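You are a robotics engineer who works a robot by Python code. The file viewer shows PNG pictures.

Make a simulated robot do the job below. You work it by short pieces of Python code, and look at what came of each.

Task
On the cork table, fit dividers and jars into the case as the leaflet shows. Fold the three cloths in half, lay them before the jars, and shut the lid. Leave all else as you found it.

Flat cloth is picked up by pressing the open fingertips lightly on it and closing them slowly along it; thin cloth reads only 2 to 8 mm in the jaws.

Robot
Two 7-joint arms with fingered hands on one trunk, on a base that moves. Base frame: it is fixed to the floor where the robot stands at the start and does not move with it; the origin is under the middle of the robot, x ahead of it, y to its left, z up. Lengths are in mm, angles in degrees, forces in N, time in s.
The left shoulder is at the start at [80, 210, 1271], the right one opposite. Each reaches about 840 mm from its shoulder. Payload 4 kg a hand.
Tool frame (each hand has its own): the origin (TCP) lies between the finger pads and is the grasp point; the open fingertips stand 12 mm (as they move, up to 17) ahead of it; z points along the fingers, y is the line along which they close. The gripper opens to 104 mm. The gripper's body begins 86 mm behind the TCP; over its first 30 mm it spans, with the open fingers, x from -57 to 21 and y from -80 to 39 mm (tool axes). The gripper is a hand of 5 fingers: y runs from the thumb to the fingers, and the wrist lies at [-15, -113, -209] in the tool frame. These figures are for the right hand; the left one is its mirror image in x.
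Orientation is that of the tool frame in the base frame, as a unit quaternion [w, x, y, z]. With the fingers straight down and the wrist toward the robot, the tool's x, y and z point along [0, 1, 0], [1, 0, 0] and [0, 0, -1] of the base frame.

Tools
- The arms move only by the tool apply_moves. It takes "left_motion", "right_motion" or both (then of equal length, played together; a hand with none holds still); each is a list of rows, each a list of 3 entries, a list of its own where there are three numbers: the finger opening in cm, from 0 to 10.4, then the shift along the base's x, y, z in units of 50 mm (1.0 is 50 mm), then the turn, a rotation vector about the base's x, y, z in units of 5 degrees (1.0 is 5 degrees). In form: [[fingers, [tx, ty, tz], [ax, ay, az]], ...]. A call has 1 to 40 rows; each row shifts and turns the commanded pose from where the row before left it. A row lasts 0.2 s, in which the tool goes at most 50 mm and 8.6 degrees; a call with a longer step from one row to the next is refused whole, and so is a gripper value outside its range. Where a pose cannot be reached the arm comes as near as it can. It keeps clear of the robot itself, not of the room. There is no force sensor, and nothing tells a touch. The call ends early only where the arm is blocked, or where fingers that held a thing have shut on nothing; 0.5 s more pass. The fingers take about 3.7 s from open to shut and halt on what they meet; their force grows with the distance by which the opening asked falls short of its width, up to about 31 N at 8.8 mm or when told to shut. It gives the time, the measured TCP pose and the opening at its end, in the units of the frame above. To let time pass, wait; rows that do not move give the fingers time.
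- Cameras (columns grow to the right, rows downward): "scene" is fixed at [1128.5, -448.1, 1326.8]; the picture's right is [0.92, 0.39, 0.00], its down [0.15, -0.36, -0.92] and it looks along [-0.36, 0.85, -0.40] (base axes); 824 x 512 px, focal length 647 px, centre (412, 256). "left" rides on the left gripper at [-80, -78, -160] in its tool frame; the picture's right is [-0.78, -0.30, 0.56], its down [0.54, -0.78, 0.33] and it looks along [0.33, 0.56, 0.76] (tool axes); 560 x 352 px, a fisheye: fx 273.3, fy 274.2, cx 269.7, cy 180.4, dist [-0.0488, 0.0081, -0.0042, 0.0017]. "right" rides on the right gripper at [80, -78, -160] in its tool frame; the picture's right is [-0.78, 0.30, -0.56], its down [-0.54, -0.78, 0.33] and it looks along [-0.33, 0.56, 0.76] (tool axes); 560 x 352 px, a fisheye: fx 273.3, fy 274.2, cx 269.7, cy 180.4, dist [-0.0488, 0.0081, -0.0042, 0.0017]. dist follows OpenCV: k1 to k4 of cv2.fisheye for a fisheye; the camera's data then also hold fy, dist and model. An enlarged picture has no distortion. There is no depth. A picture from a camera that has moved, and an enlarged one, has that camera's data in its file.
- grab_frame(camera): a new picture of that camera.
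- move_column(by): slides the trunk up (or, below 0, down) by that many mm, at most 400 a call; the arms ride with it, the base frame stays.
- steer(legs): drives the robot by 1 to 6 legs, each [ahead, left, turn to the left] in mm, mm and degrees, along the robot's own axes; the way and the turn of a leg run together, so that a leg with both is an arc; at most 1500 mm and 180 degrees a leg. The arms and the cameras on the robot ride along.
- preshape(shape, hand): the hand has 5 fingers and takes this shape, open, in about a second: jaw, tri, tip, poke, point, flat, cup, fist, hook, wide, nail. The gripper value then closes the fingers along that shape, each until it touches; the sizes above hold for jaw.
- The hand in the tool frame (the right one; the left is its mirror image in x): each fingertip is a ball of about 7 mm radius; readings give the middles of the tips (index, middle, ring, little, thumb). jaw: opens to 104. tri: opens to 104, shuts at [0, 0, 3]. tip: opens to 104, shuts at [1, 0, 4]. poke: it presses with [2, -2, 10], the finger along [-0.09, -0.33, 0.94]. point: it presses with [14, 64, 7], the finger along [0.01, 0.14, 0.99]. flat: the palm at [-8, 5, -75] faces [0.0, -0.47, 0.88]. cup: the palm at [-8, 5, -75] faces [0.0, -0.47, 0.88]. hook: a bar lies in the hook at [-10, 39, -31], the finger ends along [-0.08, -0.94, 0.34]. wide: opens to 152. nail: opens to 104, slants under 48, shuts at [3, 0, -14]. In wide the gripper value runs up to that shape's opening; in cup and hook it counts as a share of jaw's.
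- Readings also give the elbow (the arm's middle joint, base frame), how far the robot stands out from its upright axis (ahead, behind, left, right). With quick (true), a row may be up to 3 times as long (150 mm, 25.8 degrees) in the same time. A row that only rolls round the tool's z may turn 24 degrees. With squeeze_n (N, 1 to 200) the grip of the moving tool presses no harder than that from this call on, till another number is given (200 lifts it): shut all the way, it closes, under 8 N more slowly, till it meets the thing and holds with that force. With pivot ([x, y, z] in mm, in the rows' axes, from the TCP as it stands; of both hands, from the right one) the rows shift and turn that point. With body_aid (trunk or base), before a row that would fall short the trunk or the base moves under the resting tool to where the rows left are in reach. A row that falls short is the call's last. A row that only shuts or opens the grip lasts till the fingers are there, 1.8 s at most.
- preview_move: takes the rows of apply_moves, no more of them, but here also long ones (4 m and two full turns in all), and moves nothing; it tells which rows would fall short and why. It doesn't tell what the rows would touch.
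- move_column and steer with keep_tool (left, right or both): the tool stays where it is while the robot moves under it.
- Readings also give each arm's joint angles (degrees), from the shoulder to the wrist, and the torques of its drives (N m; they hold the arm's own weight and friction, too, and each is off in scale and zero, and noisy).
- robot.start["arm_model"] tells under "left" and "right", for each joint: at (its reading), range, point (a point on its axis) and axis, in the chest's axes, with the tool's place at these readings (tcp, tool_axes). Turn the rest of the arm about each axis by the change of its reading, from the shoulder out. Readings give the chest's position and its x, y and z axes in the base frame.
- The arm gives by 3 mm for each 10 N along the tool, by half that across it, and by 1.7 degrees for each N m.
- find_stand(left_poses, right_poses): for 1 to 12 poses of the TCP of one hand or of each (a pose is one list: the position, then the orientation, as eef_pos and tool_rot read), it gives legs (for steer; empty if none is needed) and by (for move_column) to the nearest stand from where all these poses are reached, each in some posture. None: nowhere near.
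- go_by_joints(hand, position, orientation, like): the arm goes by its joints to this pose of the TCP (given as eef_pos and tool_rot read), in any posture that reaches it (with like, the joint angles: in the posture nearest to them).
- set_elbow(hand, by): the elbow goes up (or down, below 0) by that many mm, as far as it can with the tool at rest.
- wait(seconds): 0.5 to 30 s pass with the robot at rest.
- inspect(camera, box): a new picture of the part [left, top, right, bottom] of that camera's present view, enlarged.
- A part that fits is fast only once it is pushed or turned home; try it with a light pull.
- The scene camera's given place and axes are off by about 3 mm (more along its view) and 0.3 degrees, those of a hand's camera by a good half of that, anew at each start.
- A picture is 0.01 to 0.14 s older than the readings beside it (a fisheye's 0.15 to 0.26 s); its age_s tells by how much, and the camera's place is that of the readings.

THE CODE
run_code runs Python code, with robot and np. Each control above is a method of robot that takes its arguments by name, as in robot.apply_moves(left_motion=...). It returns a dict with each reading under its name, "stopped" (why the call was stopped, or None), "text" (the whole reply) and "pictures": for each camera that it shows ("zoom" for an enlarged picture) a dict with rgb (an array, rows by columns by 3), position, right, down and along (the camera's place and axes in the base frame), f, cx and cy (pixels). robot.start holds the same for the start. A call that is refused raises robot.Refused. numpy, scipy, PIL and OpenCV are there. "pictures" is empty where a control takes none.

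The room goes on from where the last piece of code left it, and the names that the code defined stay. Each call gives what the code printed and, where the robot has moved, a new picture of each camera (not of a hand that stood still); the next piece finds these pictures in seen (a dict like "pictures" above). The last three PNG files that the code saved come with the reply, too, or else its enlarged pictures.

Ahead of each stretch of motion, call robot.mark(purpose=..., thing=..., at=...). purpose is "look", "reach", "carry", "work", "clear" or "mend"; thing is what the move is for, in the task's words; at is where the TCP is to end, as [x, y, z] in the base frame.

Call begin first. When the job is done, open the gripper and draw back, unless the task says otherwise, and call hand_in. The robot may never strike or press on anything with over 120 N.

Request:
begin()

```text
The code runs in /workdir/runs/start0.
clock: 0.0
left_eef_pos: [328.0, 351.9, 1178.3]
left_tool_rot: [0.001, 0.706, 0.708, -0.001]
left_opening: 103.7
left_shape: jaw
left_fingertips: [[-6.1, 57.2, 2.7], [11.6, 59.4, 4.7], [28.1, 60.0, -0.2], [42.7, 57.1, -19.1], [-0.1, -58.9, 2.3]]
left_joint angles: [-95.6, -66.6, 146.3, 126.3, 80.7, -115.2, 20.7]
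left_joint torques: [0.31, -6.73, 2.16, -0.75, -0.34, 1.02, 0.07]
left_elbow: [95.0, 478.0, 1136.0]
right_eef_pos: [473.6, 70.4, 1097.4]
right_tool_rot: [0.001, 0.708, 0.706, -0.001]
right_opening: 103.7
right_shape: jaw
right_fingertips: [[6.0, 57.6, 2.5], [-11.2, 58.7, 3.9], [-28.3, 59.1, -0.1], [-42.5, 57.2, -19.1], [0.7, -59.0, 1.7]]
right_joint angles: [-68.5, 55.5, 35.5, 92.8, -50.7, -98.0, 10.3]
right_joint torques: [0.12, 11.36, -2.61, 2.78, -0.15, 0.68, -0.15]
right_elbow: [157.0, 16.0, 1088.0]
trunk travel left (down, up): [-646.0, 194.0]
robot x, y, heading: [1.4, -0.3, 0.1]
stands out: [550.0, 270.0, 550.0, 300.0]
chest position: [2.2, 2.4, 1270.6]
chest axes: [[1.0, 0.0, -0.0017], [0.0, 1.0, -0.0019], [0.0017, 0.0019, 1.0]]
at 0 s; pictures: scene, right, left
```

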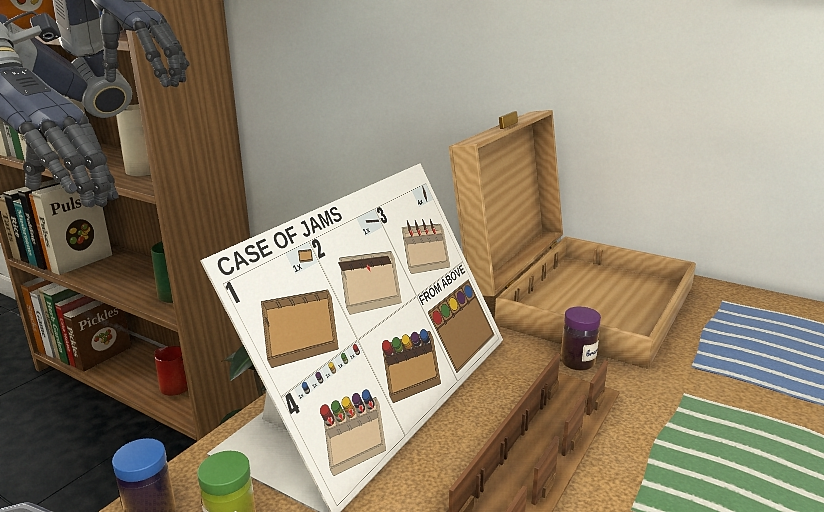

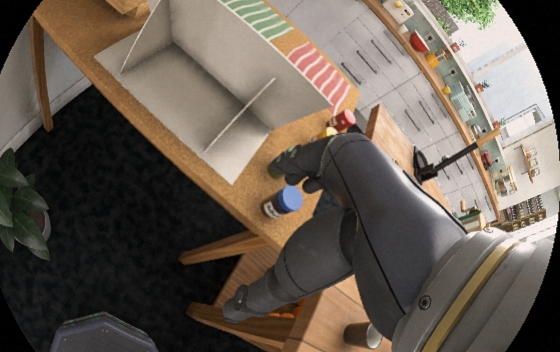

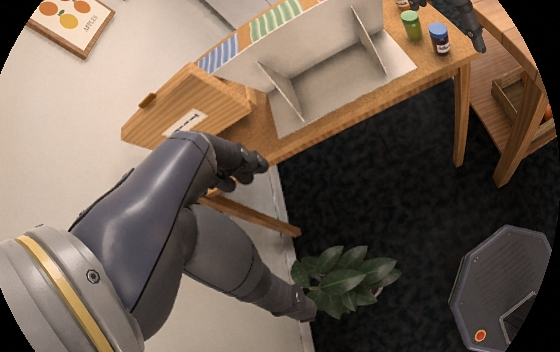

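```python
import json
print({k:(v if k!='pictures' else list(v.keys())) for k,v in robot.start.items() if k!='text'})
from PIL import Image
def sv(r,name,key='zoom'):
    Image.fromarray(r['pictures'][key]['rgb']).save(name)
r=robot.inspect(camera='scene',box=[190,150,520,512]); sv(r,'a.png'); print(r['pictures']['zoom']['rgb'].shape,{k:v for k,v in r['pictures']['zoom'].items() if k!='rgb'})
r=robot.inspect(camera='scene',box=[430,90,720,380]); sv(r,'b.png')
r=robot.inspect(camera='scene',box=[430,320,680,512]); sv(r,'c.png')
```

```text
{'stopped': None, 'clock': 0.0, 'left_eef_pos': [328.0, 351.9, 1178.3], 'left_tool_rot': [0.001, 0.706, 0.708, -0.001], 'left_opening': 103.7, 'left_shape': 'jaw', 'left_fingertips': [[-6.1, 57.2, 2.7], [11.6, 59.4, 4.7], [28.1, 60.0, -0.2], [42.7, 57.1, -19.1], [-0.1, -58.9, 2.3]], 'left_joint angles': [-95.6, -66.6, 146.3, 126.3, 80.7, -115.2, 20.7], 'left_joint torques': [0.31, -6.73, 2.16, -0.75, -0.34, 1.02, 0.07], 'left_elbow': [95.0, 478.0, 1136.0], 'right_eef_pos': [473.6, 70.4, 1097.4], 'right_tool_rot': [0.001, 0.708, 0.706, -0.001], 'right_opening': 103.7, 'right_shape': 'jaw', 'right_fingertips': [[6.0, 57.6, 2.5], [-11.2, 58.7, 3.9], [-28.3, 59.1, -0.1], [-42.5, 57.2, -19.1], [0.7, -59.0, 1.7]], 'right_joint angles': [-68.5, 55.5, 35.5, 92.8, -50.7, -98.0, 10.3], 'right_joint torques': [0.12, 11.36, -2.61, 2.78, -0.15, 0.68, -0.15], 'right_elbow': [157.0, 16.0, 1088.0], 'trunk travel left (down, up)': [-646.0, 194.0], 'robot x, y, heading': [1.4, -0.3, 0.1], 'stands out': [550.0, 270.0, 550.0, 300.0], 'chest position': [2.2, 2.4, 1270.6], 'chest axes': [[1.0, 0.0, -0.0017], [0.0, 1.0, -0.0019], [0.0017, 0.0019, 1.0]], 'pictures': ['scene', 'right', 'left'], 'arm_model': {'left': {'at': [-95.57, -66.58, 146.29, 126.29, 80.68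, -115.23, 20.73], 'range': [[-107.0, 107.0], [-66.0, 124.0], [-147.0, 147.0], [2.0, 147.0], [-164.0, 164.0], [-115.0, 115.0], [-172.0, 172.0]], 'point': [[77.7, 207.5, 70.6], [77.8, 207.6, 0.6], [85.9, 289.9, -35.0], [93.1, 476.4, -133.3], [124.7, 427.6, -54.4], [209.8, 362.3, 119.2], [252.1, 362.3, 63.4]], 'axis': [[-0.0017, -0.0019, 1.0], [-0.9953, 0.0971, -0.0015], [-0.0898, -0.914, 0.3956], [0.8074, -0.2993, -0.5085], [-0.4169, 0.3204, -0.8506], [-0.2812, -0.9354, -0.2145], [-0.6042, -0.0011, 0.7969]], 'slides': [False, False, False, False, False, False, False], 'tcp': [323.9, 347.5, -89.7], 'tool_axes': [[-0.0009, 1.0, 0.0006], [1.0, 0.0009, 0.003], [0.003, 0.0006, -1.0]]}, 'right': {'at': [-68.47, 55.55, 35.53, 92.79, -50.72, -97.98, 10.34], 'range': [[-107.0, 107.0], [-66.0, 124.0], [-147.0, 147.0], [2.0, 147.0], [-164.0, 164.0], [-115.0, 115.0], [-172.0, 172.0]], 'point': [[77.7, -212.5, 69.8], [77.8, -212.4, -0.2], [105.1, -143.3, -50.9], [154.7, 13.8, -182.7], [214.4, 15.1, -105.0], [355.8, 51.1, 37.7], [398.0, 51.1, -18.1]], 'axis': [[0.0017, 0.0019, -1.0], [0.9303, -0.3669, 0.0009], [0.3035, 0.7681, -0.5638], [0.6373, -0.6035, -0.4792], [0.6927, 0.1762, 0.6993], [0.1422, -0.984, 0.1072], [0.6041, 0.0005, -0.7969]], 'slides': [False, False, False, False, False, False, False], 'tcp': [469.8, 66.3, -171.2], 'tool_axes': [[0.0009, 1.0, 0.0013], [1.0, -0.0009, 0.0028], [0.0028, 0.0013, -1.0]]}}}
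(512, 824, 3) {'position': array([1128.5, -448.1, 1326.8]), 'right': array([0.9202, 0.3915, 0.    ]), 'down': array([ 0.1547, -0.3637, -0.9186]), 'along': array([-0.3596,  0.8453, -0.3952]), 'f': 915.2, 'cx': 492.6, 'cy': 149.9, 'age_s': 0.033}
at 0 s; pictures: a.png, b.png, c.png
```

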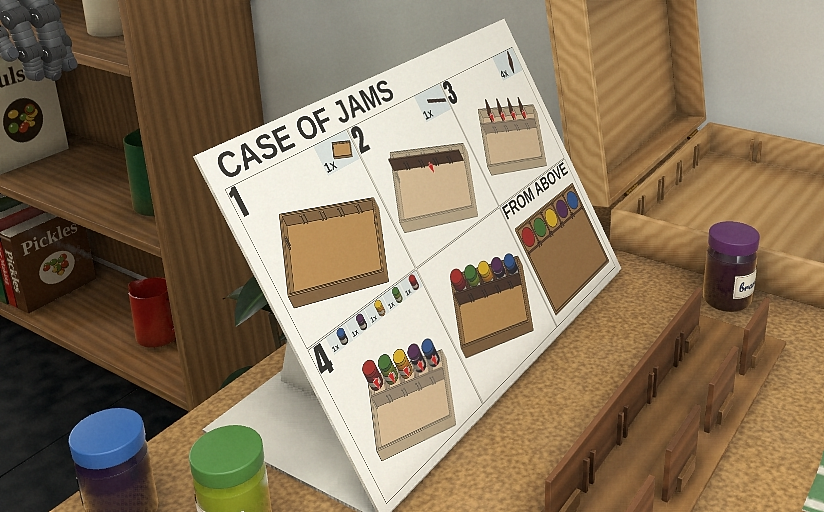

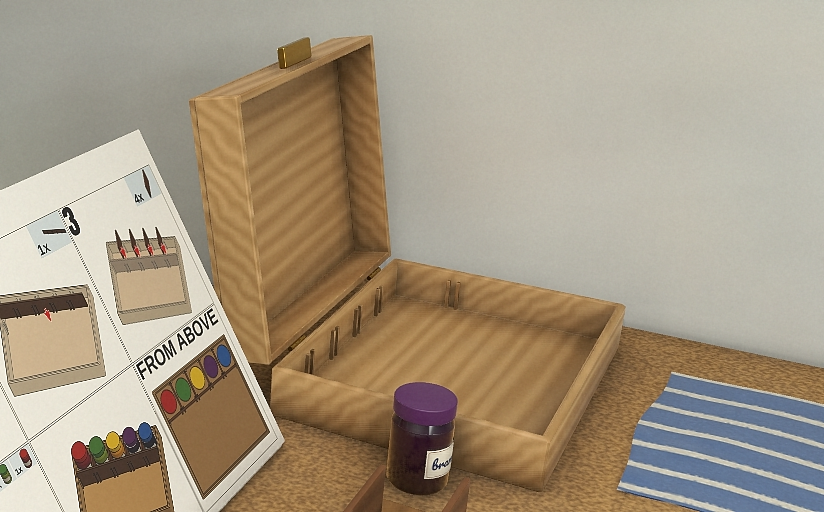

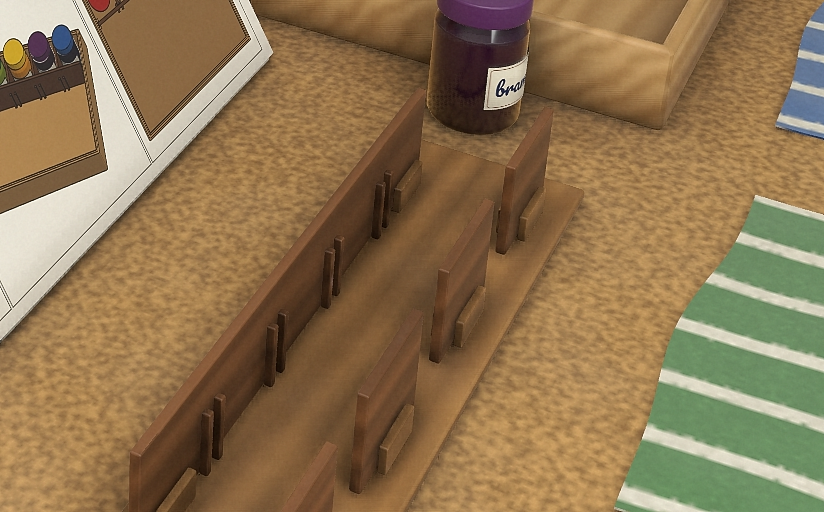

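```python
r=robot.inspect(camera='scene',box=[220,230,400,380]); sv(r,'a.png')
r=robot.inspect(camera='scene',box=[330,170,500,320]); sv(r,'b.png')
r=robot.inspect(camera='scene',box=[280,330,450,490]); sv(r,'c.png')
```

```text
at 0 s; pictures: a.png, b.png, c.png
```

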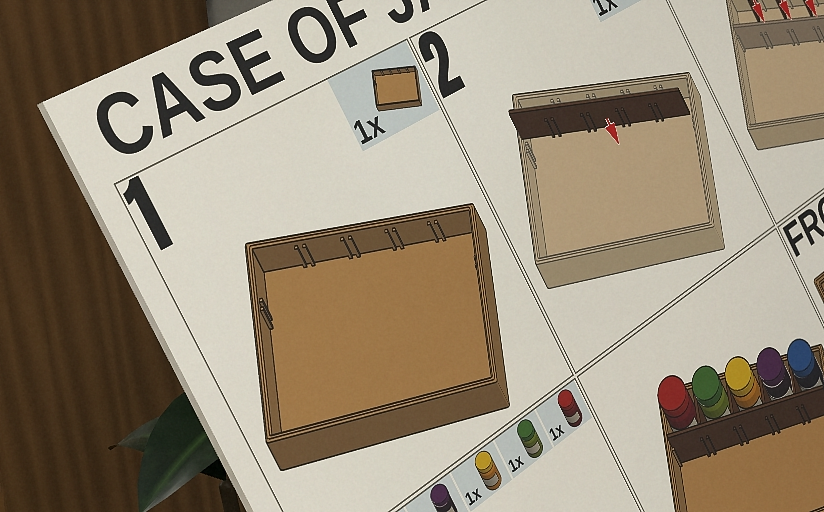

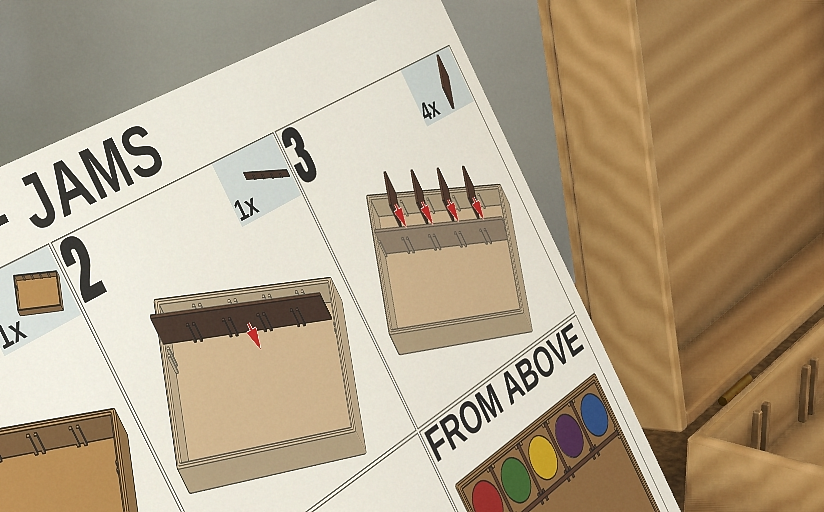

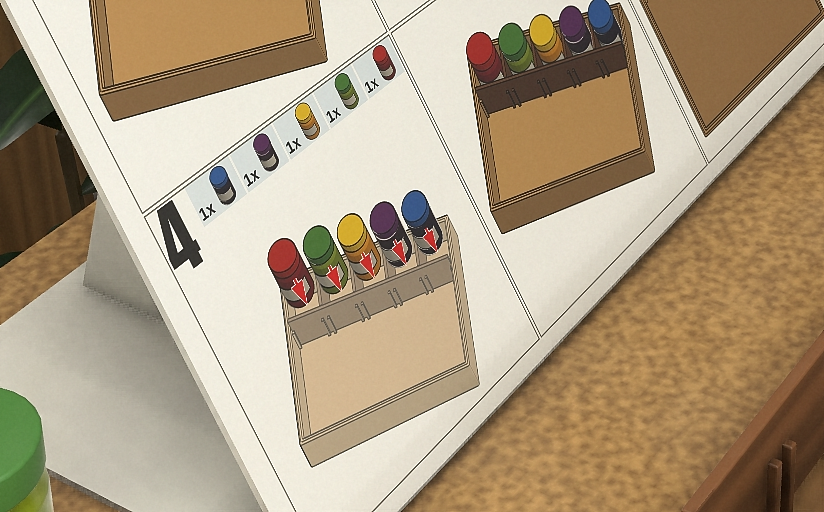

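```python
r=robot.inspect(camera='scene',box=[380,255,520,385]); sv(r,'a.png')
r=robot.inspect(camera='scene',box=[485,225,645,325]); sv(r,'b.png')
r=robot.inspect(camera='scene',box=[620,280,824,512]); sv(r,'c.png')
```

```text
at 0 s; pictures: a.png, b.png, c.png
```

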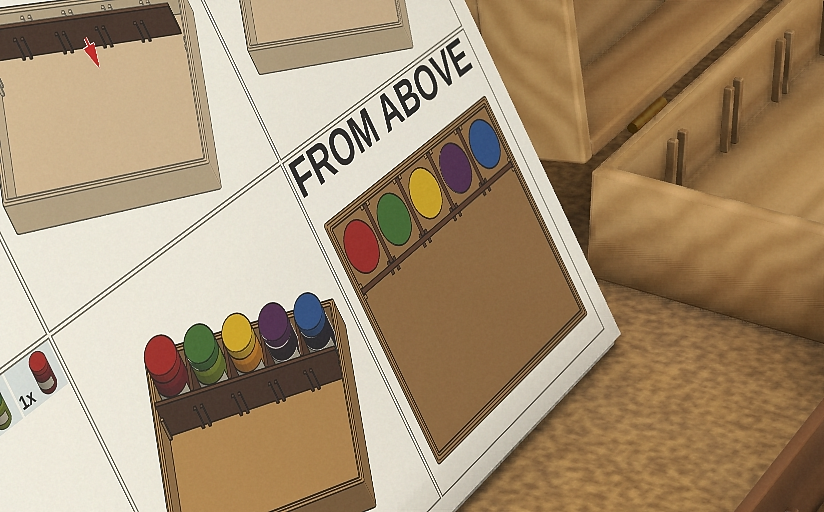

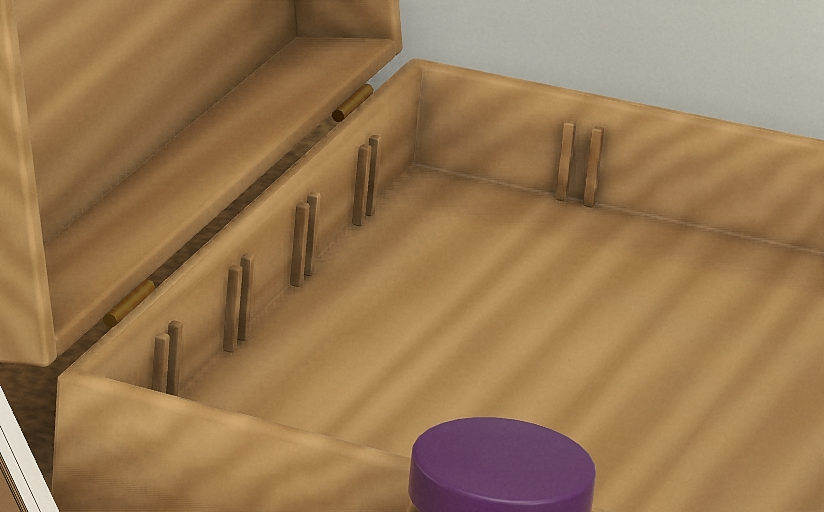

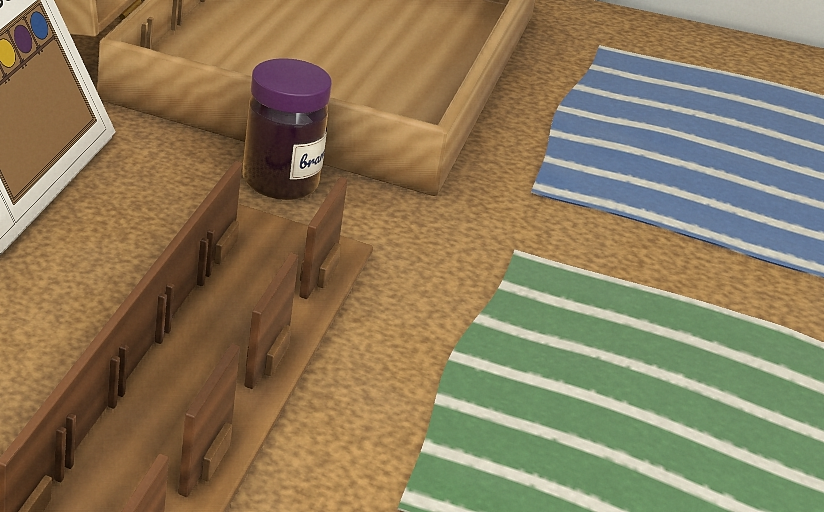

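```python
import cv2, numpy as np
from scipy.spatial.transform import Rotation as Rot
np.set_printoptions(precision=1,suppress=True,linewidth=160)
for c,p in robot.start['pictures'].items(): print(c,{k:v for k,v in p.items() if k!='rgb'})
def ray(p,u,v):
    fx=p['f']; fy=p.get('fy',fx)
    x=(u-p['cx'])/fx; y=(v-p['cy'])/fy
    if p.get('dist') is not None and 'fish' in str(p.get('model','')):
        td=np.hypot(x,y); k=p['dist']; t=td
        for _ in range(20):
            f=t*(1+k[0]*t**2+k[1]*t**4+k[2]*t**6+k[3]*t**8)-td
            df=1+3*k[0]*t**2+5*k[1]*t**4+7*k[2]*t**6+9*k[3]*t**8
            t-=f/df
        s=np.sin(t)/max(td,1e-9); d=np.array([x*s,y*s,np.cos(t)])
    else:
        d=np.array([x,y,1.]); d/=np.linalg.norm(d)
    w=d[0]*np.array(p['right'])+d[1]*np.array(p['down'])+d[2]*np.array(p['along'])
    return np.array(p['position'],float),w/np.linalg.norm(w)
def onz(p,u,v,z):
    o,d=ray(p,u,v); return o+d*(z-o[2])/d[2]
def proj(p,X):
    X=np.atleast_2d(np.array(X,float))-np.array(p['position'])
    x=X@np.array(p['right']); y=X@np.array(p['down']); z=X@np.array(p['along'])
    fx=p['f']; fy=p.get('fy',fx)
    if p.get('dist') is not None and 'fish' in str(p.get('model','')):
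        r=np.hypot(x,y); t=np.arctan2(r,z); k=p['dist']
        td=t*(1+k[0]*t**2+k[1]*t**4+k[2]*t**6+k[3]*t**8)
        s=td/np.maximum(r,1e-9); return np.stack([p['cx']+fx*x*s,p['cy']+fy*y*s],1)
    return np.stack([p['cx']+fx*x/z,p['cy']+fy*y/z],1)
def tri(obs):
    A=np.zeros((3,3));b=np.zeros(3);R=[]
    for p,u,v in obs:
        o,d=ray(p,u,v); M=np.eye(3)-np.outer(d,d); A+=M;b+=M@o;R.append((o,M))
    X=np.linalg.solve(A,b)
    return X,[round(float(np.linalg.norm(M@(X-o))),1) for o,M in R]
S0=robot.start['pictures']
for c in ['left','right']:
    Image.fromarray(S0[c]['rgb']).resize((1400,880),Image.LANCZOS).save(c+'.png')
```

```text
scene {'position': array([1128.5, -448.1, 1326.8]), 'right': array([0.9, 0.4, 0. ]), 'down': array([ 0.2, -0.4, -0.9]), 'along': array([-0.4,  0.8, -0.4]), 'f': 647.1, 'cx': 412.0, 'cy': 256.0, 'age_s': 0.033}
right {'position': array([ 396.,  151., 1257.]), 'right': array([ 0.3, -0.8,  0.6]), 'down': array([-0.8, -0.5, -0.3]), 'along': array([ 0.6, -0.3, -0.8]), 'f': 273.3, 'cx': 269.7, 'cy': 180.4, 'fy': 274.2, 'dist': array([-0.,  0., -0.,  0.]), 'model': 'fisheye', 'age_s': 0.252}
left {'position': array([ 250.6,  273.1, 1338.3]), 'right': array([-0.3, -0.8, -0.6]), 'down': array([-0.8,  0.5, -0.3]), 'along': array([ 0.6,  0.3, -0.8]), 'f': 273.3, 'cx': 269.7, 'cy': 180.4, 'fy': 274.2, 'dist': array([-0.,  0., -0.,  0.]), 'model': 'fisheye', 'age_s': 0.2}
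at 0 s; pictures: left.png, right.png
```

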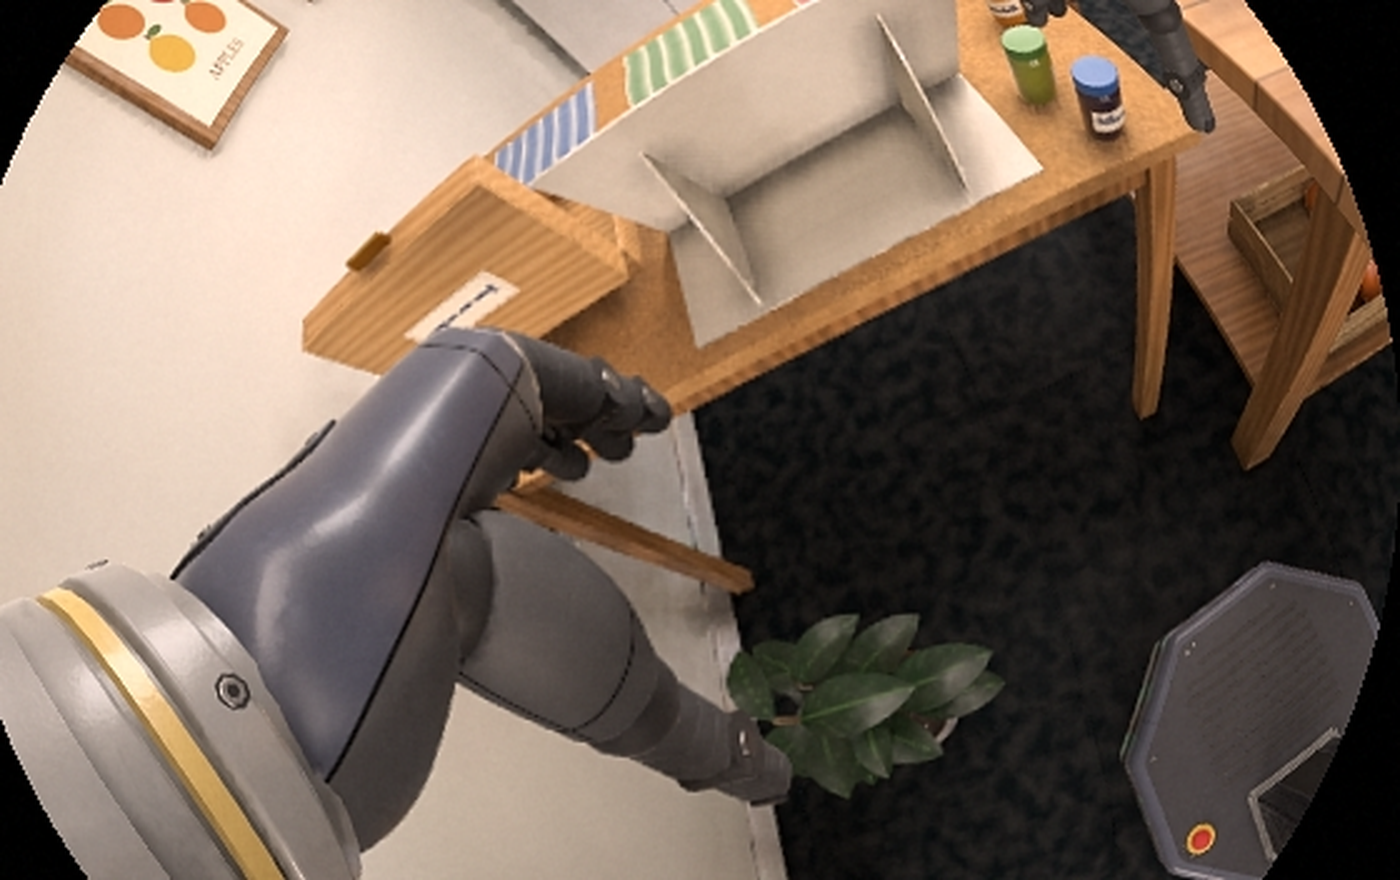

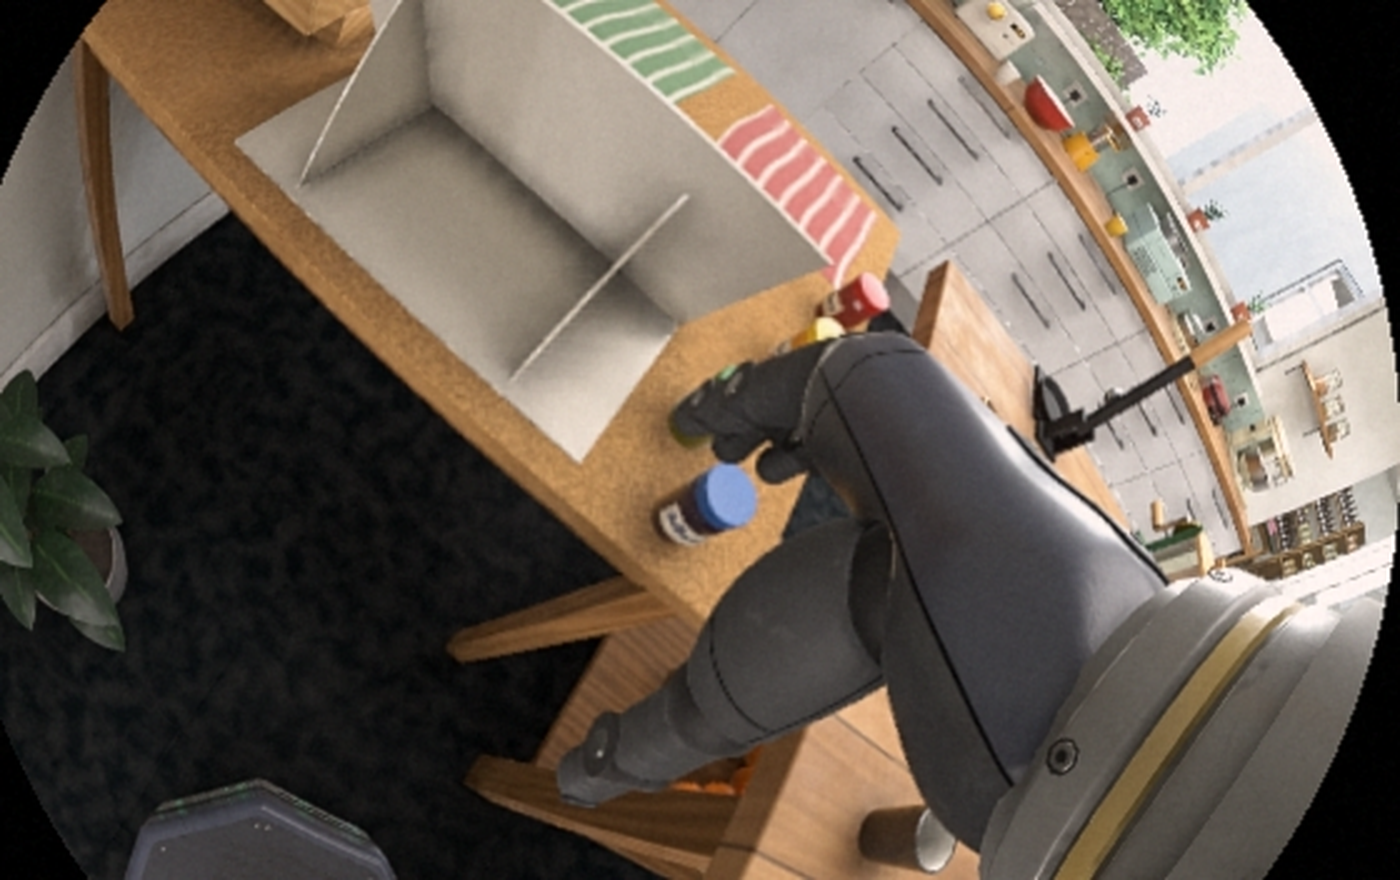

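```python
sc,L,R=S0['scene'],S0['left'],S0['right']
def Lp(u,v): return (L,(u+.5)/2.5-.5,(v+.5)/2.5-.5)
def Rp(u,v): return (R,(u+.5)/2.5-.5,(v+.5)/2.5-.5)
print('bluecap',tri([(sc,139,456),Lp(1095,73),Rp(731,495)]))
print('greencap',tri([(sc,224,468),Lp(1023,38)]))
print('stand near right corner',tri([(sc,208,452),Lp(1043,168),Rp(581,462)]), tri([Lp(1043,168),Rp(581,462)]))
print('stand near left corner',tri([Lp(697,347),Rp(236,142)]))
print('leg right',tri([Lp(1147,417),Rp(453,652)]))
print('leg left',tri([Lp(750,582),Rp(122,328)]))
print('other table leg',tri([Lp(1245,462),Rp(472,775)]))
print('leaflet top right',tri([(sc,201,260),Rp(832,263)]))
print('lid latch',tri([(sc,508,113),Lp(365,248)]))
for n,a in dict(legR=Lp(1147,417),legL=Lp(750,582),oleg=Lp(1245,462),wall1=Lp(697,410),wall2=Lp(785,850),plant=Lp(925,720)).items(): print(n,onz(*a,0))
for n,a in dict(legR=Rp(453,652),legL=Rp(122,328),oleg=Rp(472,775),wall1=Rp(228,215),wall2=Rp(20,385),plant=Rp(100,560)).items(): print(n,onz(*a,0))
```

```text
bluecap (array([668.3, -72.7, 879.5]), [1.7, 1.8, 1.4])
greencap (array([761.7, -56.4, 882.9]), [1.4, 1.4])
stand near right corner (array([664.3,  24.2, 808. ]), [1.0, 1.9, 1.5]) (array([656. ,  29.3, 820.7]), [0.9, 0.9])
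stand near left corner (array([733.6, 436.6, 804.4]), [2.6, 2.6])
leg right (array([ 635.1, -124.7,    7.9]), [2.9, 2.9])
leg left (array([783.7, 775.8,  49.8]), [4.3, 4.3])
other table leg (array([ 433.1, -251.6,   10.4]), [4.7, 4.7])
leaflet top right (array([ 700.4,   18.2, 1066.3]), [1.0, 1.0])
lid latch (array([ 849.3,  615.5, 1115.3]), [3.8, 3.8])
legR [ 635.4 -129.3    0. ]
legL [808.2 798.5   0. ]
oleg [ 431.9 -259.8    0. ]
wall1 [1292.6  757.5    0. ]
wall2 [214.6 944.8   0. ]
plant [355.2 563.9   0. ]
legR [ 638.5 -124.2    0. ]
legL [795.9 798.    0. ]
oleg [ 436.1 -250.9    0. ]
wall1 [1150.5  791.9    0. ]
wall2 [563.8 920.5   0. ]
plant [413.3 549.7   0. ]
at 0 s; pictures: none, as the robot has not moved
```

```python
def ortho(p,x0,x1,y0,y1,z,s=1.0,grid=100):
    # picture: right = +x, up = +y
    xs=np.arange(x0,x1,s); ys=np.arange(y1,y0,-s)
    X,Y=np.meshgrid(xs,ys); P=np.stack([X.ravel(),Y.ravel(),np.full(X.size,z)],1)
    uv=proj(p,P); al=(P-np.array(p['position']))@np.array(p['along'])
    if 'fish' not in str(p.get('model','')): uv[al<=0]=-10
    im=cv2.remap(np.ascontiguousarray(p['rgb']),uv[:,0].reshape(X.shape).astype('f4'),uv[:,1].reshape(X.shape).astype('f4'),cv2.INTER_CUBIC)
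    if grid:
        ov=im.copy()
        for x in np.arange(np.ceil(x0/grid)*grid,x1,grid):
            c=int(round((x-x0)/s)); cv2.line(ov,(c,0),(c,im.shape[0]),(0,255,255),1); cv2.putText(im,str(int(x)),(c+2,12),0,0.4,(255,255,0),1);cv2.putText(ov,str(int(x)),(c+2,12),0,0.4,(255,255,0),1)
        for y in np.arange(np.ceil(y0/grid)*grid,y1,grid):
            c=int(round((y1-y)/s)); cv2.line(ov,(0,c),(im.shape[1],c),(0,255,255),1); cv2.putText(im,str(int(y)),(2,c-2),0,0.4,(255,255,0),1);cv2.putText(ov,str(int(y)),(2,c-2),0,0.4,(255,255,0),1)
        im=cv2.addWeighted(im,0.65,ov,0.35,0)
    return im
for n,p in dict(a=sc,b=L,c=R).items():
    Image.fromarray(ortho(p,-100,2100,-1200,1100,802,2.2,200)).save(n+'.png')
```

```text
at 0 s; pictures: a.png, b.png, c.png
```

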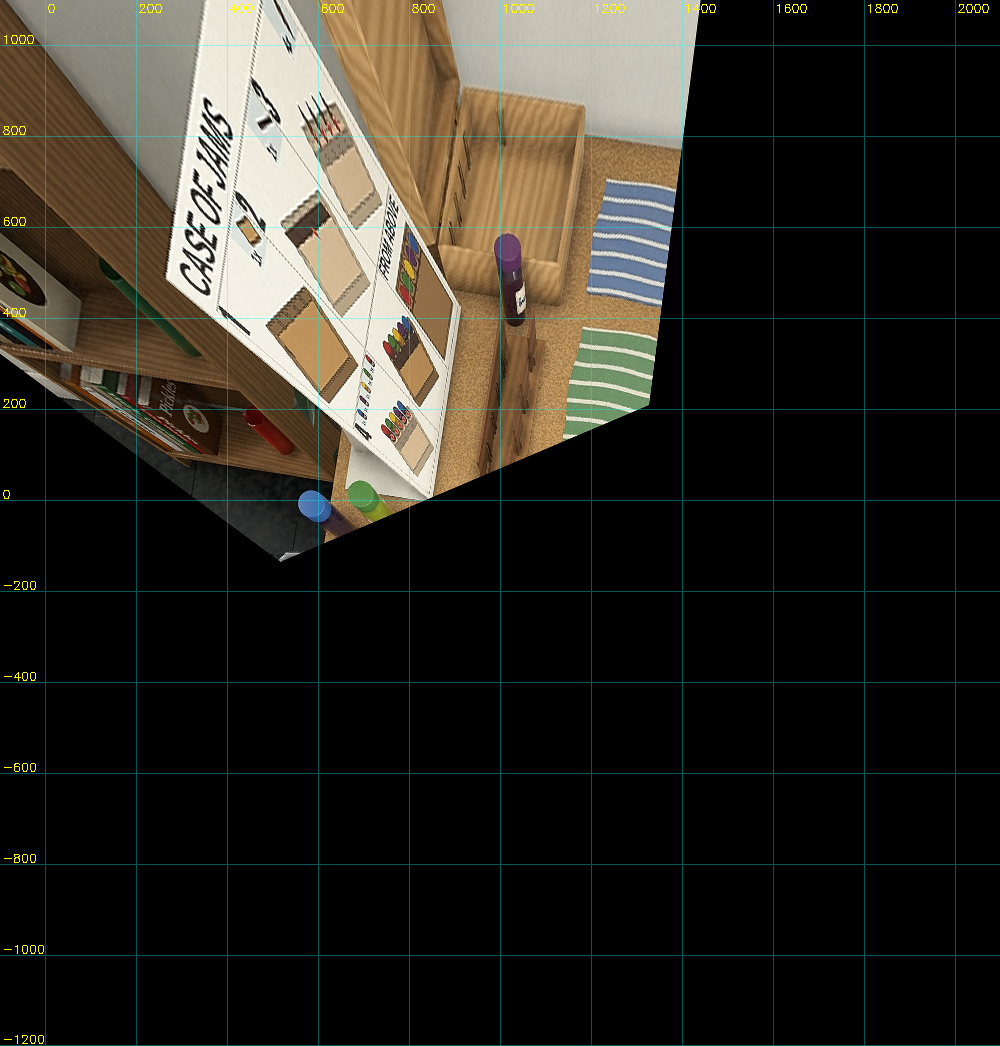

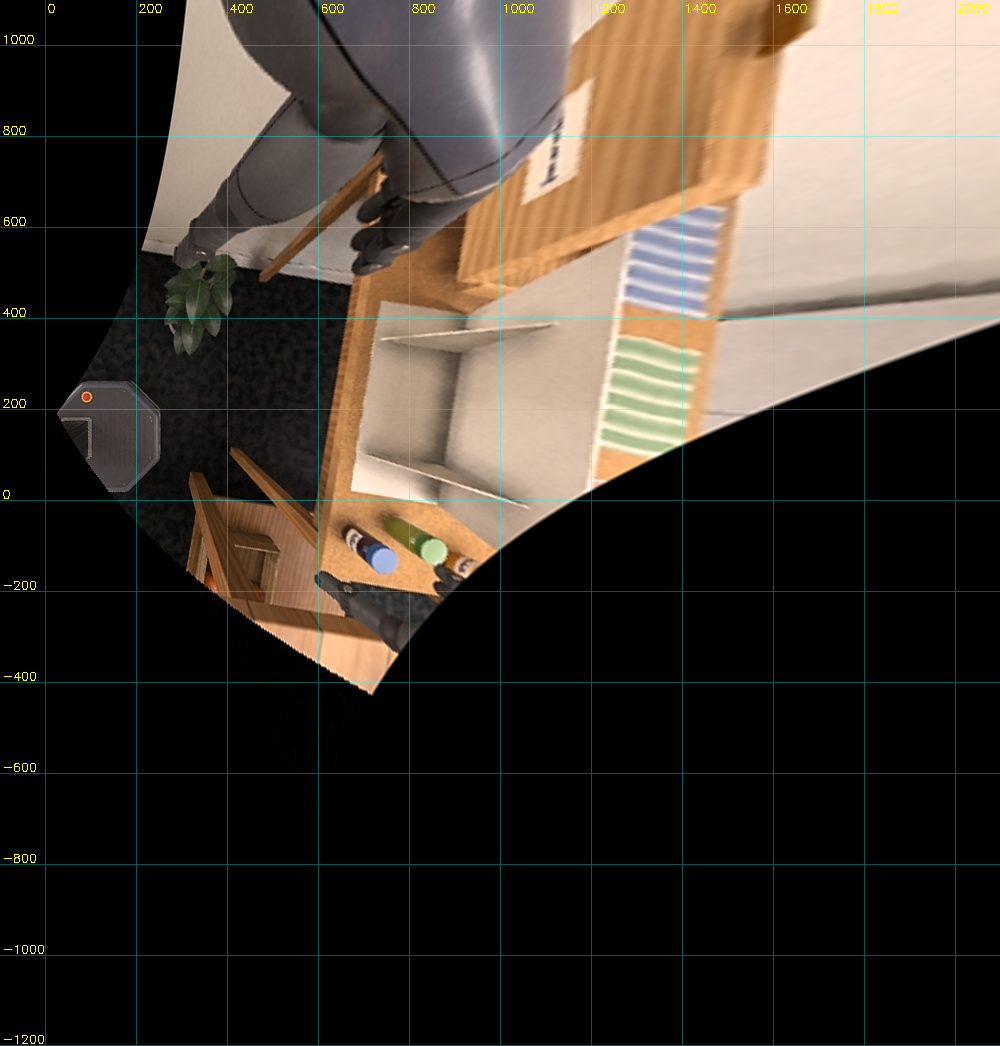

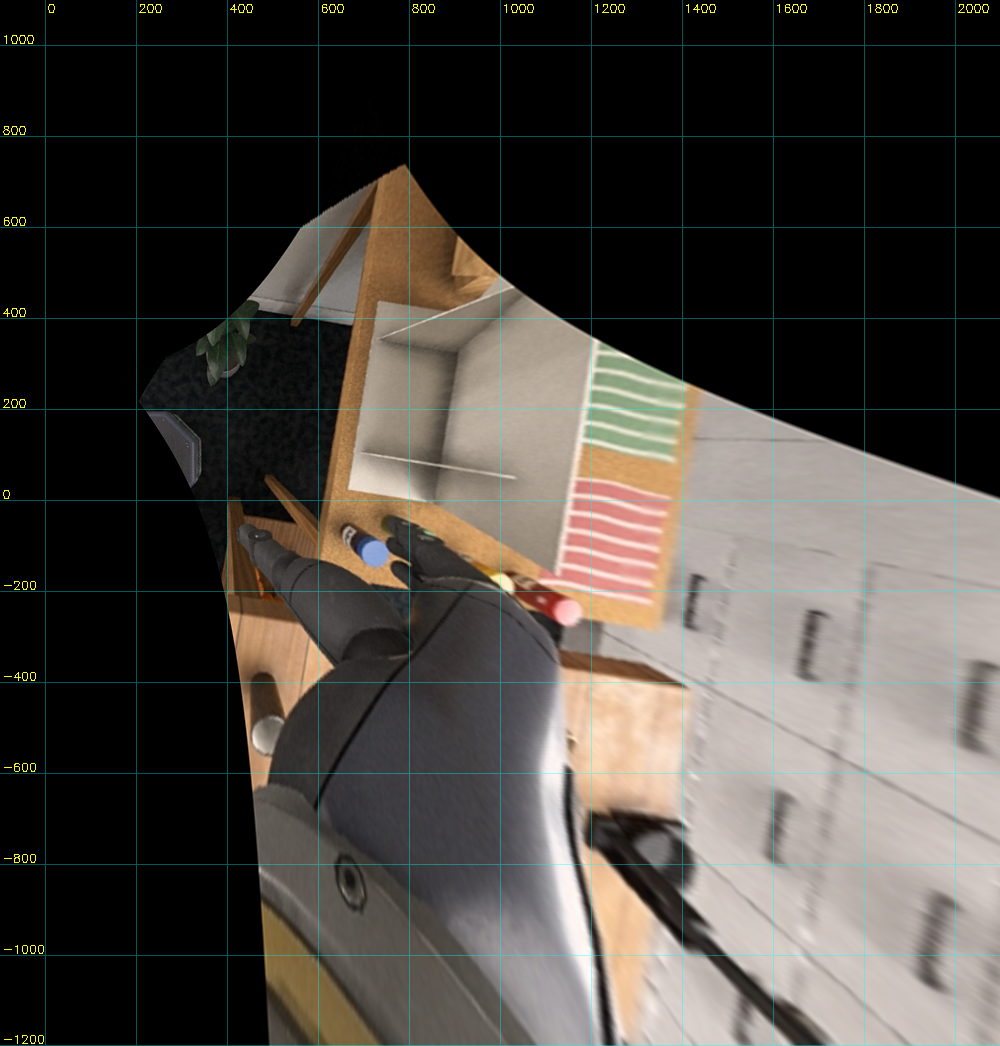

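```python
r=robot.inspect(camera='right',box=[300,0,560,200]); sv(r,'a.png'); Za=r['pictures']['zoom']
r=robot.inspect(camera='right',box=[380,100,560,260]); sv(r,'b.png'); Zb=r['pictures']['zoom']
r=robot.inspect(camera='right',box=[160,200,440,352]); sv(r,'c.png'); Zc=r['pictures']['zoom']
print(Za['rgb'].shape)
```

```text
(560, 560, 3)
at 0 s; pictures: a.png, b.png, c.png
```

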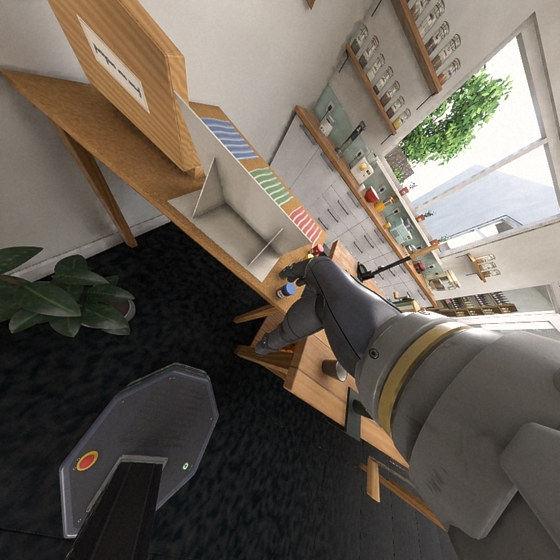

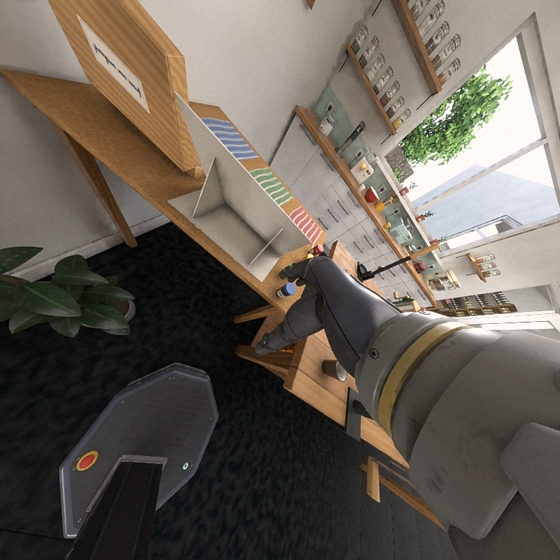

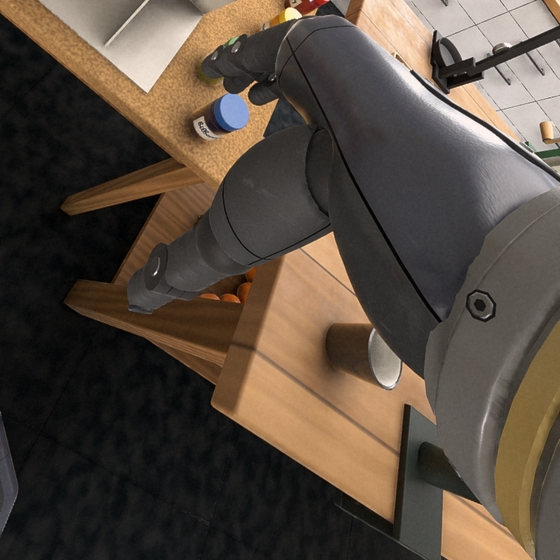

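```python
for Z in (Za,Zc): print({k:v for k,v in Z.items() if k!='rgb'})
r=robot.inspect(camera='left',box=[300,0,560,200]); ZL=r['pictures']['zoom']
Image.fromarray(ZL['rgb']).resize((1120,1120),Image.LANCZOS).save('a.png')
Image.fromarray(Za['rgb']).resize((1400,1400),Image.LANCZOS).save('b.png')
Image.fromarray(ortho(Za,-1000,4000,-3500,1500,0,5,500)).save('c.png')
```

```text
{'position': array([ 396.,  151., 1257.]), 'right': array([ 0.3, -0.8,  0.6]), 'down': array([-0.8, -0.5, -0.3]), 'along': array([ 0.6, -0.3, -0.8]), 'f': 130.6, 'cx': 279.8, 'cy': 279.8, 'age_s': 0.252}
{'position': array([ 396.,  151., 1257.]), 'right': array([ 0.3, -0.8,  0.6]), 'down': array([-0.8, -0.5, -0.3]), 'along': array([ 0.6, -0.3, -0.8]), 'f': 389.4, 'cx': 201.2, 'cy': 85.7, 'age_s': 0.252}
at 0 s; pictures: a.png, b.png, c.png
```

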